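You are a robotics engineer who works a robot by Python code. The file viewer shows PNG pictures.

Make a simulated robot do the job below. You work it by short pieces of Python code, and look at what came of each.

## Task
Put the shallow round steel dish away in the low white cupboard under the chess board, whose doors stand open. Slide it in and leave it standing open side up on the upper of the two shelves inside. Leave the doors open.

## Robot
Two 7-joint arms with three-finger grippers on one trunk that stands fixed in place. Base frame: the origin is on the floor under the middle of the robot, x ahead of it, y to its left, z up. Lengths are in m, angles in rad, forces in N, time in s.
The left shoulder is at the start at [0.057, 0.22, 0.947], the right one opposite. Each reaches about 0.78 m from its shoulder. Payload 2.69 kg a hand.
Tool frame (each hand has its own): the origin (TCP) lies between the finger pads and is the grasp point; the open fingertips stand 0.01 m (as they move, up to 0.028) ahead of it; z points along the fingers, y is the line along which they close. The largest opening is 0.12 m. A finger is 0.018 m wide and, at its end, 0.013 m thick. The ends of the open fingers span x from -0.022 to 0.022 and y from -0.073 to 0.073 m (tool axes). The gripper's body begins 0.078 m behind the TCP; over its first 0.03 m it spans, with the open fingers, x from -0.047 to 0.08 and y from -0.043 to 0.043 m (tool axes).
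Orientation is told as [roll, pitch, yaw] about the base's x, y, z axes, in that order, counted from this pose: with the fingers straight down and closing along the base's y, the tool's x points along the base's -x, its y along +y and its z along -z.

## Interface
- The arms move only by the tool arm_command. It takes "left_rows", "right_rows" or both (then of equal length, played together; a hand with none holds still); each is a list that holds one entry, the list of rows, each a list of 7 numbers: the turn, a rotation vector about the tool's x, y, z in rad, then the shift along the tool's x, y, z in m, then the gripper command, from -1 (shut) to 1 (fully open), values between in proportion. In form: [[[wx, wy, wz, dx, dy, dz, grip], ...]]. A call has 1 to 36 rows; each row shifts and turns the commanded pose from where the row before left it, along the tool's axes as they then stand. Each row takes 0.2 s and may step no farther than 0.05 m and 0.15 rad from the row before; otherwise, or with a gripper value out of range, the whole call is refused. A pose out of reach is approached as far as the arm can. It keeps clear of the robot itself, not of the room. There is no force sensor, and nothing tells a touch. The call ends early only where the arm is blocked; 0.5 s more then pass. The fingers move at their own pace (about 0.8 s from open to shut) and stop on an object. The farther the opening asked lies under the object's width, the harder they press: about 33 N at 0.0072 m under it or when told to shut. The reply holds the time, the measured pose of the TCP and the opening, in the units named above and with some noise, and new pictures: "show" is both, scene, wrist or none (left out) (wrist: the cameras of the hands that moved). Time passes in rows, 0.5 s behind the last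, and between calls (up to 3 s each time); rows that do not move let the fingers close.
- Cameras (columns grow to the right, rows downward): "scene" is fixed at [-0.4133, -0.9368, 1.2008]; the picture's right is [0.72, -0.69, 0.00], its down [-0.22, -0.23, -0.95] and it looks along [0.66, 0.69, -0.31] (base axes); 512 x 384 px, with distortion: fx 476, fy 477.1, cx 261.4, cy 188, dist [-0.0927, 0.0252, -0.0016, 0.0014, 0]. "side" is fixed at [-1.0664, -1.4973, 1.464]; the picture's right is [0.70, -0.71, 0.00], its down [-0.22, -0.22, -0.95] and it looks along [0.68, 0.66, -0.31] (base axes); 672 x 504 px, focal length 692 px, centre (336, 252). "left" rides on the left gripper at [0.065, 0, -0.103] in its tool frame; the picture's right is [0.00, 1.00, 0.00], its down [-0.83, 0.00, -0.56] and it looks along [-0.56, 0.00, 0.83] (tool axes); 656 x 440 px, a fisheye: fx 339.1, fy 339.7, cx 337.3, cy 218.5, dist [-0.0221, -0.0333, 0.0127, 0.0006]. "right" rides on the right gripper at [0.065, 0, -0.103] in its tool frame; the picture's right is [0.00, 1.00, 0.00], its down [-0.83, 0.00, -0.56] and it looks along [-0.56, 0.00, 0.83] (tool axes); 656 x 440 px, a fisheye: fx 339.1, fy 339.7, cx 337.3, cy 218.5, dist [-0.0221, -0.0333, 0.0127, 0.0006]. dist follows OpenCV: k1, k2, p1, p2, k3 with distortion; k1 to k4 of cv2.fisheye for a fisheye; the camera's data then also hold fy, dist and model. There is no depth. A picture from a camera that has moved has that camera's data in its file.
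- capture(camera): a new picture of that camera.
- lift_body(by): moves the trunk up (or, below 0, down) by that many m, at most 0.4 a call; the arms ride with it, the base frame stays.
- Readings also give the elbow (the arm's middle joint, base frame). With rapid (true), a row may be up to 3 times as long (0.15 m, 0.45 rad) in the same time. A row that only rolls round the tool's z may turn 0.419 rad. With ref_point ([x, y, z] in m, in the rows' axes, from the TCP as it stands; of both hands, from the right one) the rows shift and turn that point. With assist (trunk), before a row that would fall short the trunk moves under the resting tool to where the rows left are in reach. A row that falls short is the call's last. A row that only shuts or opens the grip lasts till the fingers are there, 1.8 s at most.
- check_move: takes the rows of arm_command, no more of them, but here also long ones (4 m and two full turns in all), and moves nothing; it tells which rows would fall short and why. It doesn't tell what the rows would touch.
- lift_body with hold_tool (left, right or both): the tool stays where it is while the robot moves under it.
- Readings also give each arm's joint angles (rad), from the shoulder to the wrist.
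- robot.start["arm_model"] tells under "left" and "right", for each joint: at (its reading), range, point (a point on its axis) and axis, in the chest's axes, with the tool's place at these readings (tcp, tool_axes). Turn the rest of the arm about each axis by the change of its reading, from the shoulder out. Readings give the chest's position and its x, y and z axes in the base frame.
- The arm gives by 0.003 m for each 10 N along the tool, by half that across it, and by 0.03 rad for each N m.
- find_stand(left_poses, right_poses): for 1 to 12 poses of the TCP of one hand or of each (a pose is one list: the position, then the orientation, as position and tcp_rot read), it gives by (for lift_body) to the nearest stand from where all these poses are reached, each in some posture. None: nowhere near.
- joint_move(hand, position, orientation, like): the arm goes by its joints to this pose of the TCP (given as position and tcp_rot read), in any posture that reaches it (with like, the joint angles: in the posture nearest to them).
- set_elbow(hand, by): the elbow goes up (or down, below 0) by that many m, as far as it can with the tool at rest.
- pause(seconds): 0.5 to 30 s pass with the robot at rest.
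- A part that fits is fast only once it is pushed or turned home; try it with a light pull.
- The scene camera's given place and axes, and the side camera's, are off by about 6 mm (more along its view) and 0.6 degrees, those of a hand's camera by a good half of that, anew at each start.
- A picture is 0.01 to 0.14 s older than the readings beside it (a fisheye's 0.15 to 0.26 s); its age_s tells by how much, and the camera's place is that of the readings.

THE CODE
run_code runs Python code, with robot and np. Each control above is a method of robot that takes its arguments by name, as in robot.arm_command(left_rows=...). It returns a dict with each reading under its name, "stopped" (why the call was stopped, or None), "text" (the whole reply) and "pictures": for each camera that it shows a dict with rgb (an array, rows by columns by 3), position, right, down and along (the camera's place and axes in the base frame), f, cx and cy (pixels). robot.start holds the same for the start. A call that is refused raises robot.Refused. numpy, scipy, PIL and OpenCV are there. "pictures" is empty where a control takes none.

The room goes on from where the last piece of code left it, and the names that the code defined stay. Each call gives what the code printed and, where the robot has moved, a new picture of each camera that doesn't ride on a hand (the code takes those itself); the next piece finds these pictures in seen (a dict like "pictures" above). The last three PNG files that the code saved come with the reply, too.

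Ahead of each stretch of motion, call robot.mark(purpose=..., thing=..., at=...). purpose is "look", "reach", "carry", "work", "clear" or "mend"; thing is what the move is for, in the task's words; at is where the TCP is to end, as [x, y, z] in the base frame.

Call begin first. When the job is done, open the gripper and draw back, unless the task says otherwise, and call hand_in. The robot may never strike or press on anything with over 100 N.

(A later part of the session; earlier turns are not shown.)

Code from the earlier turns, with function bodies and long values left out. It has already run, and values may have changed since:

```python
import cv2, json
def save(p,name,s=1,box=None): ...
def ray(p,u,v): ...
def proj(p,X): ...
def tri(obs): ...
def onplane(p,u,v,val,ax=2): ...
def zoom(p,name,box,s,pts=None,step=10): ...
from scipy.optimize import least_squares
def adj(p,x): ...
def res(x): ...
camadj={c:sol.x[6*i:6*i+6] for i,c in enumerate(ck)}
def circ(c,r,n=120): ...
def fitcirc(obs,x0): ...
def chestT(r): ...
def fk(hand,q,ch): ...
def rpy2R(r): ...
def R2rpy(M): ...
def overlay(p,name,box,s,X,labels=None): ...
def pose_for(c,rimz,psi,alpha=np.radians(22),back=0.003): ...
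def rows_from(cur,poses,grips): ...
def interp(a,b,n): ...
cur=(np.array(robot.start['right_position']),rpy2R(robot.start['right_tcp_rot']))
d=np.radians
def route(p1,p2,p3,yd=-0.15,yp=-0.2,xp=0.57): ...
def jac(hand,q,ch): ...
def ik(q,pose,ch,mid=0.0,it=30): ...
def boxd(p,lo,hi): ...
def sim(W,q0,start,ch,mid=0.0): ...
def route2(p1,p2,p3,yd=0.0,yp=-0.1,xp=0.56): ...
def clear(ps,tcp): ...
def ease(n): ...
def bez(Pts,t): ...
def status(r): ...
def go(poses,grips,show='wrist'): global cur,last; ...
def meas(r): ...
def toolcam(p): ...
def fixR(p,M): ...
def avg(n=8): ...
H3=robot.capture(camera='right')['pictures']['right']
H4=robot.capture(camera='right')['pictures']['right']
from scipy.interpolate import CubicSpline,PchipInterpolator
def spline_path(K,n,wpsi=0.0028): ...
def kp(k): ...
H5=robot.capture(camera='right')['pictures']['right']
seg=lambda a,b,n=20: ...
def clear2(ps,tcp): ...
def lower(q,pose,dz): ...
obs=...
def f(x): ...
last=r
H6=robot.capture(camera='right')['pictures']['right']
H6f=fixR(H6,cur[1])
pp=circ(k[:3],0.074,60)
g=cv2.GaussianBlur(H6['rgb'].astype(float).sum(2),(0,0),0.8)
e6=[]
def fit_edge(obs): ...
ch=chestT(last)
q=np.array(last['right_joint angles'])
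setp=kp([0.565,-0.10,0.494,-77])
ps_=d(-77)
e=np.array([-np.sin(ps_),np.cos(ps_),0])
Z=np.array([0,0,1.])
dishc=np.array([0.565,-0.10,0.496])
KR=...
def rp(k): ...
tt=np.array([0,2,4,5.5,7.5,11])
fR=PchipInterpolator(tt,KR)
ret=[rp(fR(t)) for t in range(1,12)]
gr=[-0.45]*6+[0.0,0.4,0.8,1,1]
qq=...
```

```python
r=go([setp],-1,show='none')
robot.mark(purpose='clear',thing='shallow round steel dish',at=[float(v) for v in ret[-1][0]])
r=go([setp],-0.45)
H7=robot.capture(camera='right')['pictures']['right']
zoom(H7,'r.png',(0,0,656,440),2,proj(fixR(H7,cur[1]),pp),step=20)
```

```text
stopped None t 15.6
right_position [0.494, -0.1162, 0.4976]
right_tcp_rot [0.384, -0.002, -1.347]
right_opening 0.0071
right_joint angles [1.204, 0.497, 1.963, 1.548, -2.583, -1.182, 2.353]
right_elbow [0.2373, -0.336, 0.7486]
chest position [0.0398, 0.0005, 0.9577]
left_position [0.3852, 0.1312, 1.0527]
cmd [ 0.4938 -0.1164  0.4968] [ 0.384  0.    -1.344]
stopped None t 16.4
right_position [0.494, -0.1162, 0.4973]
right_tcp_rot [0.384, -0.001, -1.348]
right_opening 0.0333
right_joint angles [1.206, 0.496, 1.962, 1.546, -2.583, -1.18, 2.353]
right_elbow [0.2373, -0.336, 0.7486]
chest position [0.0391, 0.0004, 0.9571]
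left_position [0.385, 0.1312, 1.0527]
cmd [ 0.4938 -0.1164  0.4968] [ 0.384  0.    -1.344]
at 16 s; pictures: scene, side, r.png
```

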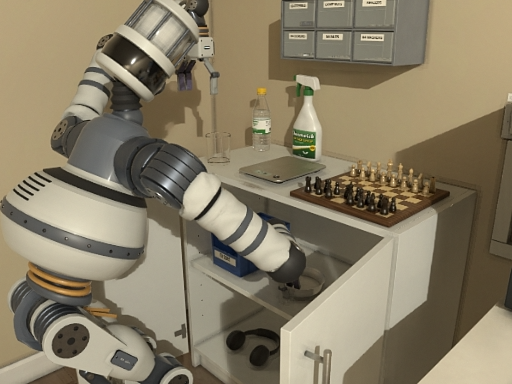

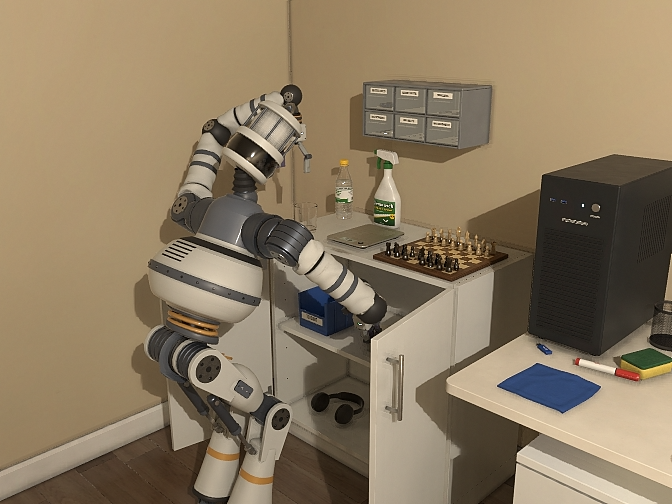

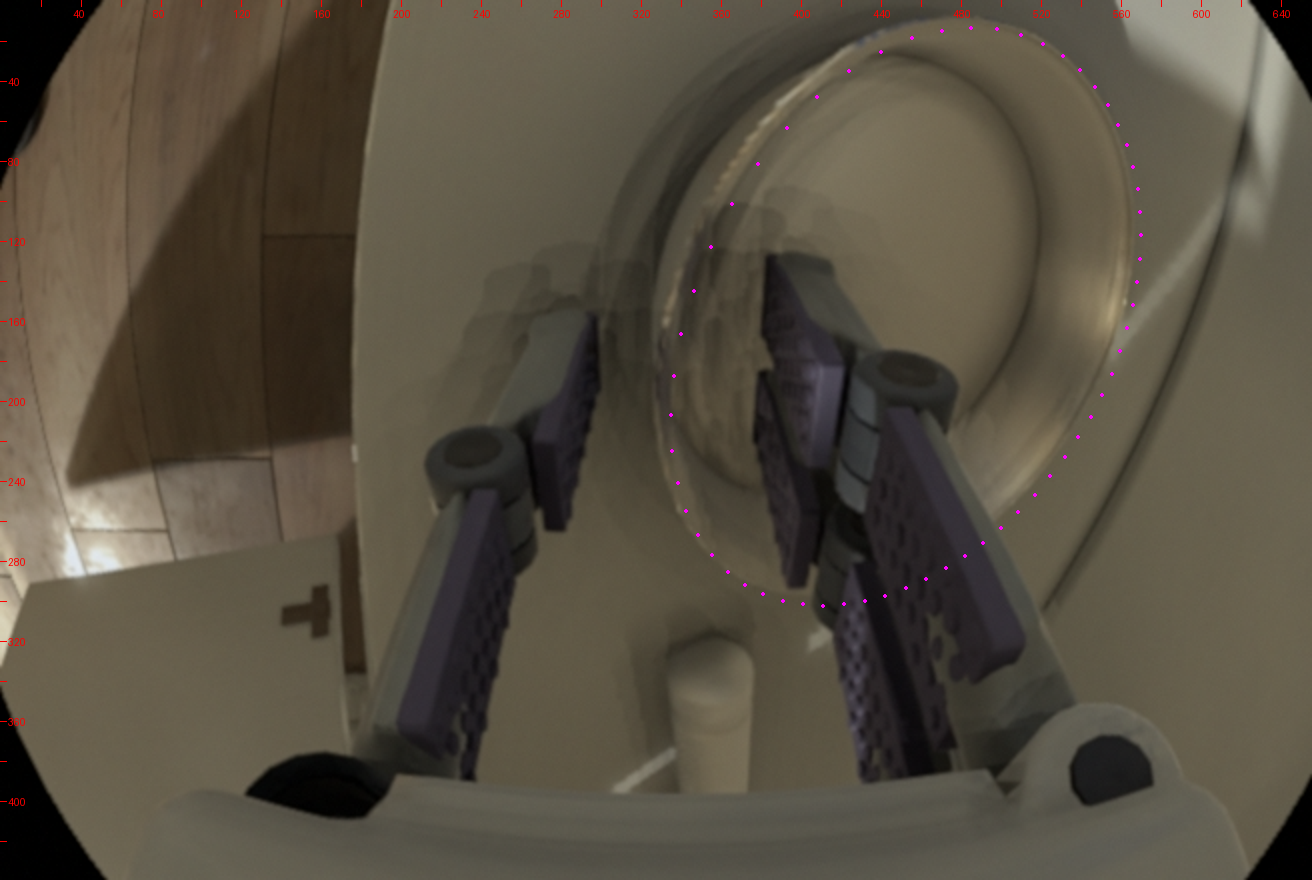

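```python
r=go(ret,gr)
H8=robot.capture(camera='right')['pictures']['right']
S8=adj(robot.capture(camera='scene')['pictures']['scene'],camadj['S'])
zoom(H8,'r.png',(0,0,656,440),2,proj(fixR(H8,cur[1]),pp),step=20)
zoom(S8,'s.png',(170,60,490,384),3.5,proj(S8,pp))
zoom(robot.capture(camera='left')['pictures']['left'],'l.png',(0,0,656,440),1.6,step=20)
```

```text
stopped None t 18.9
right_position [0.3586, -0.0342, 0.5517]
right_tcp_rot [0.351, -0.001, -1.294]
right_opening 0.12
right_joint angles [1.091, 0.417, 1.887, 2.053, -2.752, -1.628, 2.628]
right_elbow [0.219, -0.3127, 0.7217]
chest position [0.0391, 0.0004, 0.9568]
left_position [0.3849, 0.1313, 1.0528]
cmd [ 0.3588 -0.0314  0.5528] [ 0.349  0.    -1.292]
at 19 s; pictures: scene, side, r.png, s.png, l.png
```

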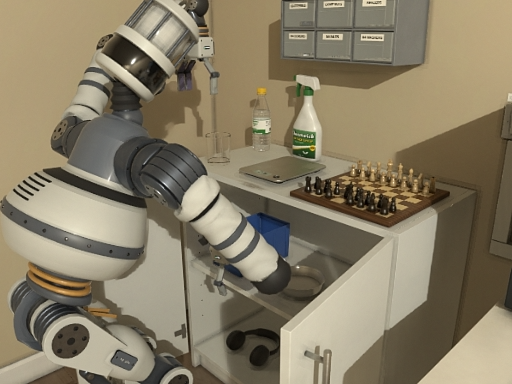

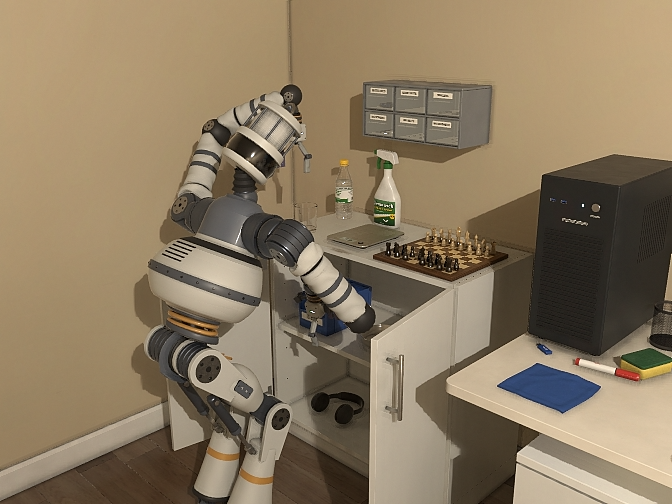

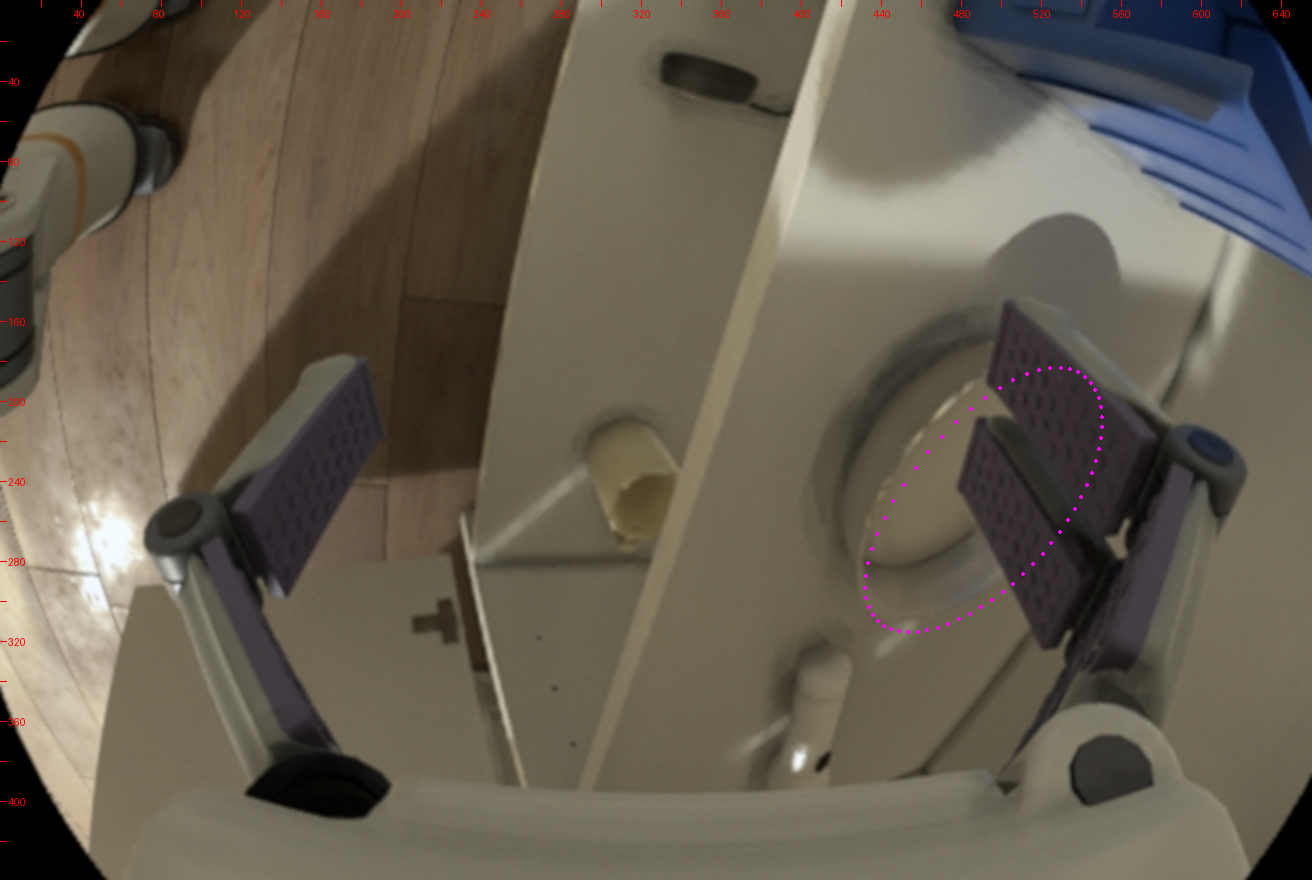

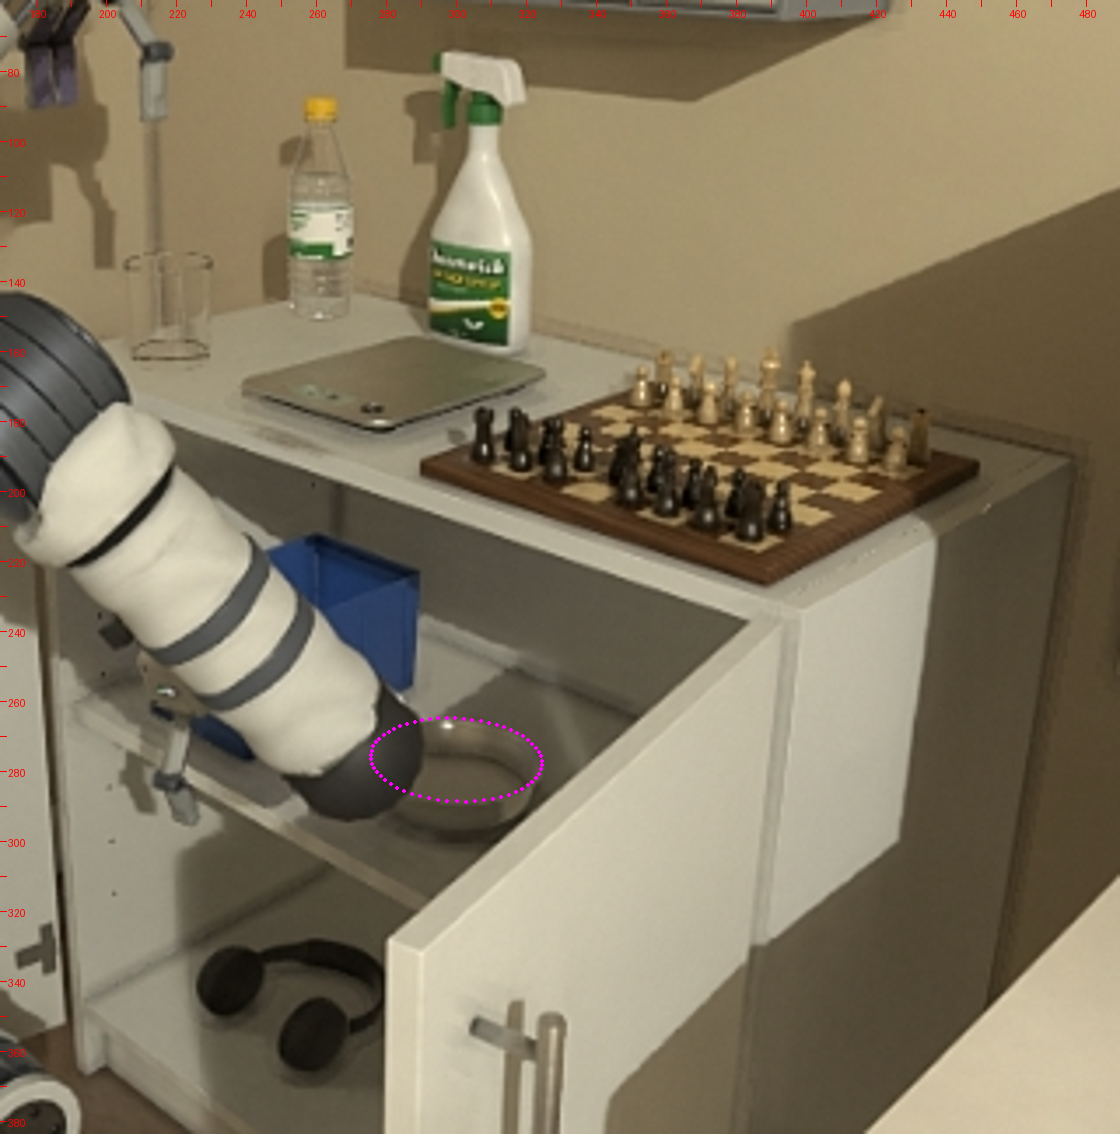

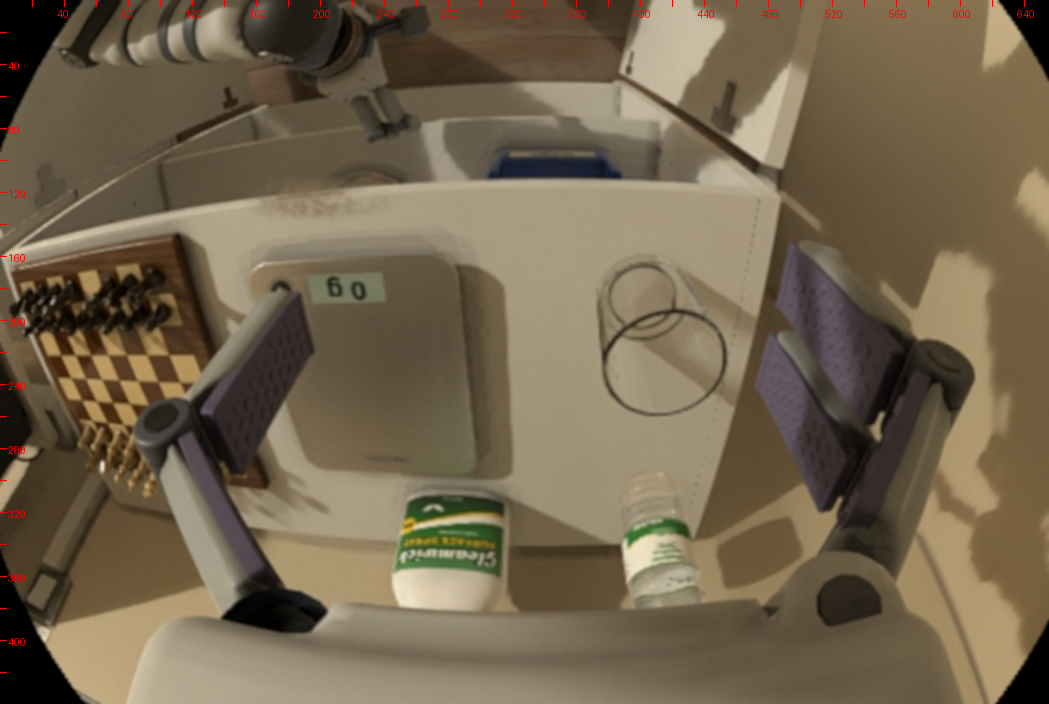

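Request:
hand_in()

```text
Handed in.
```

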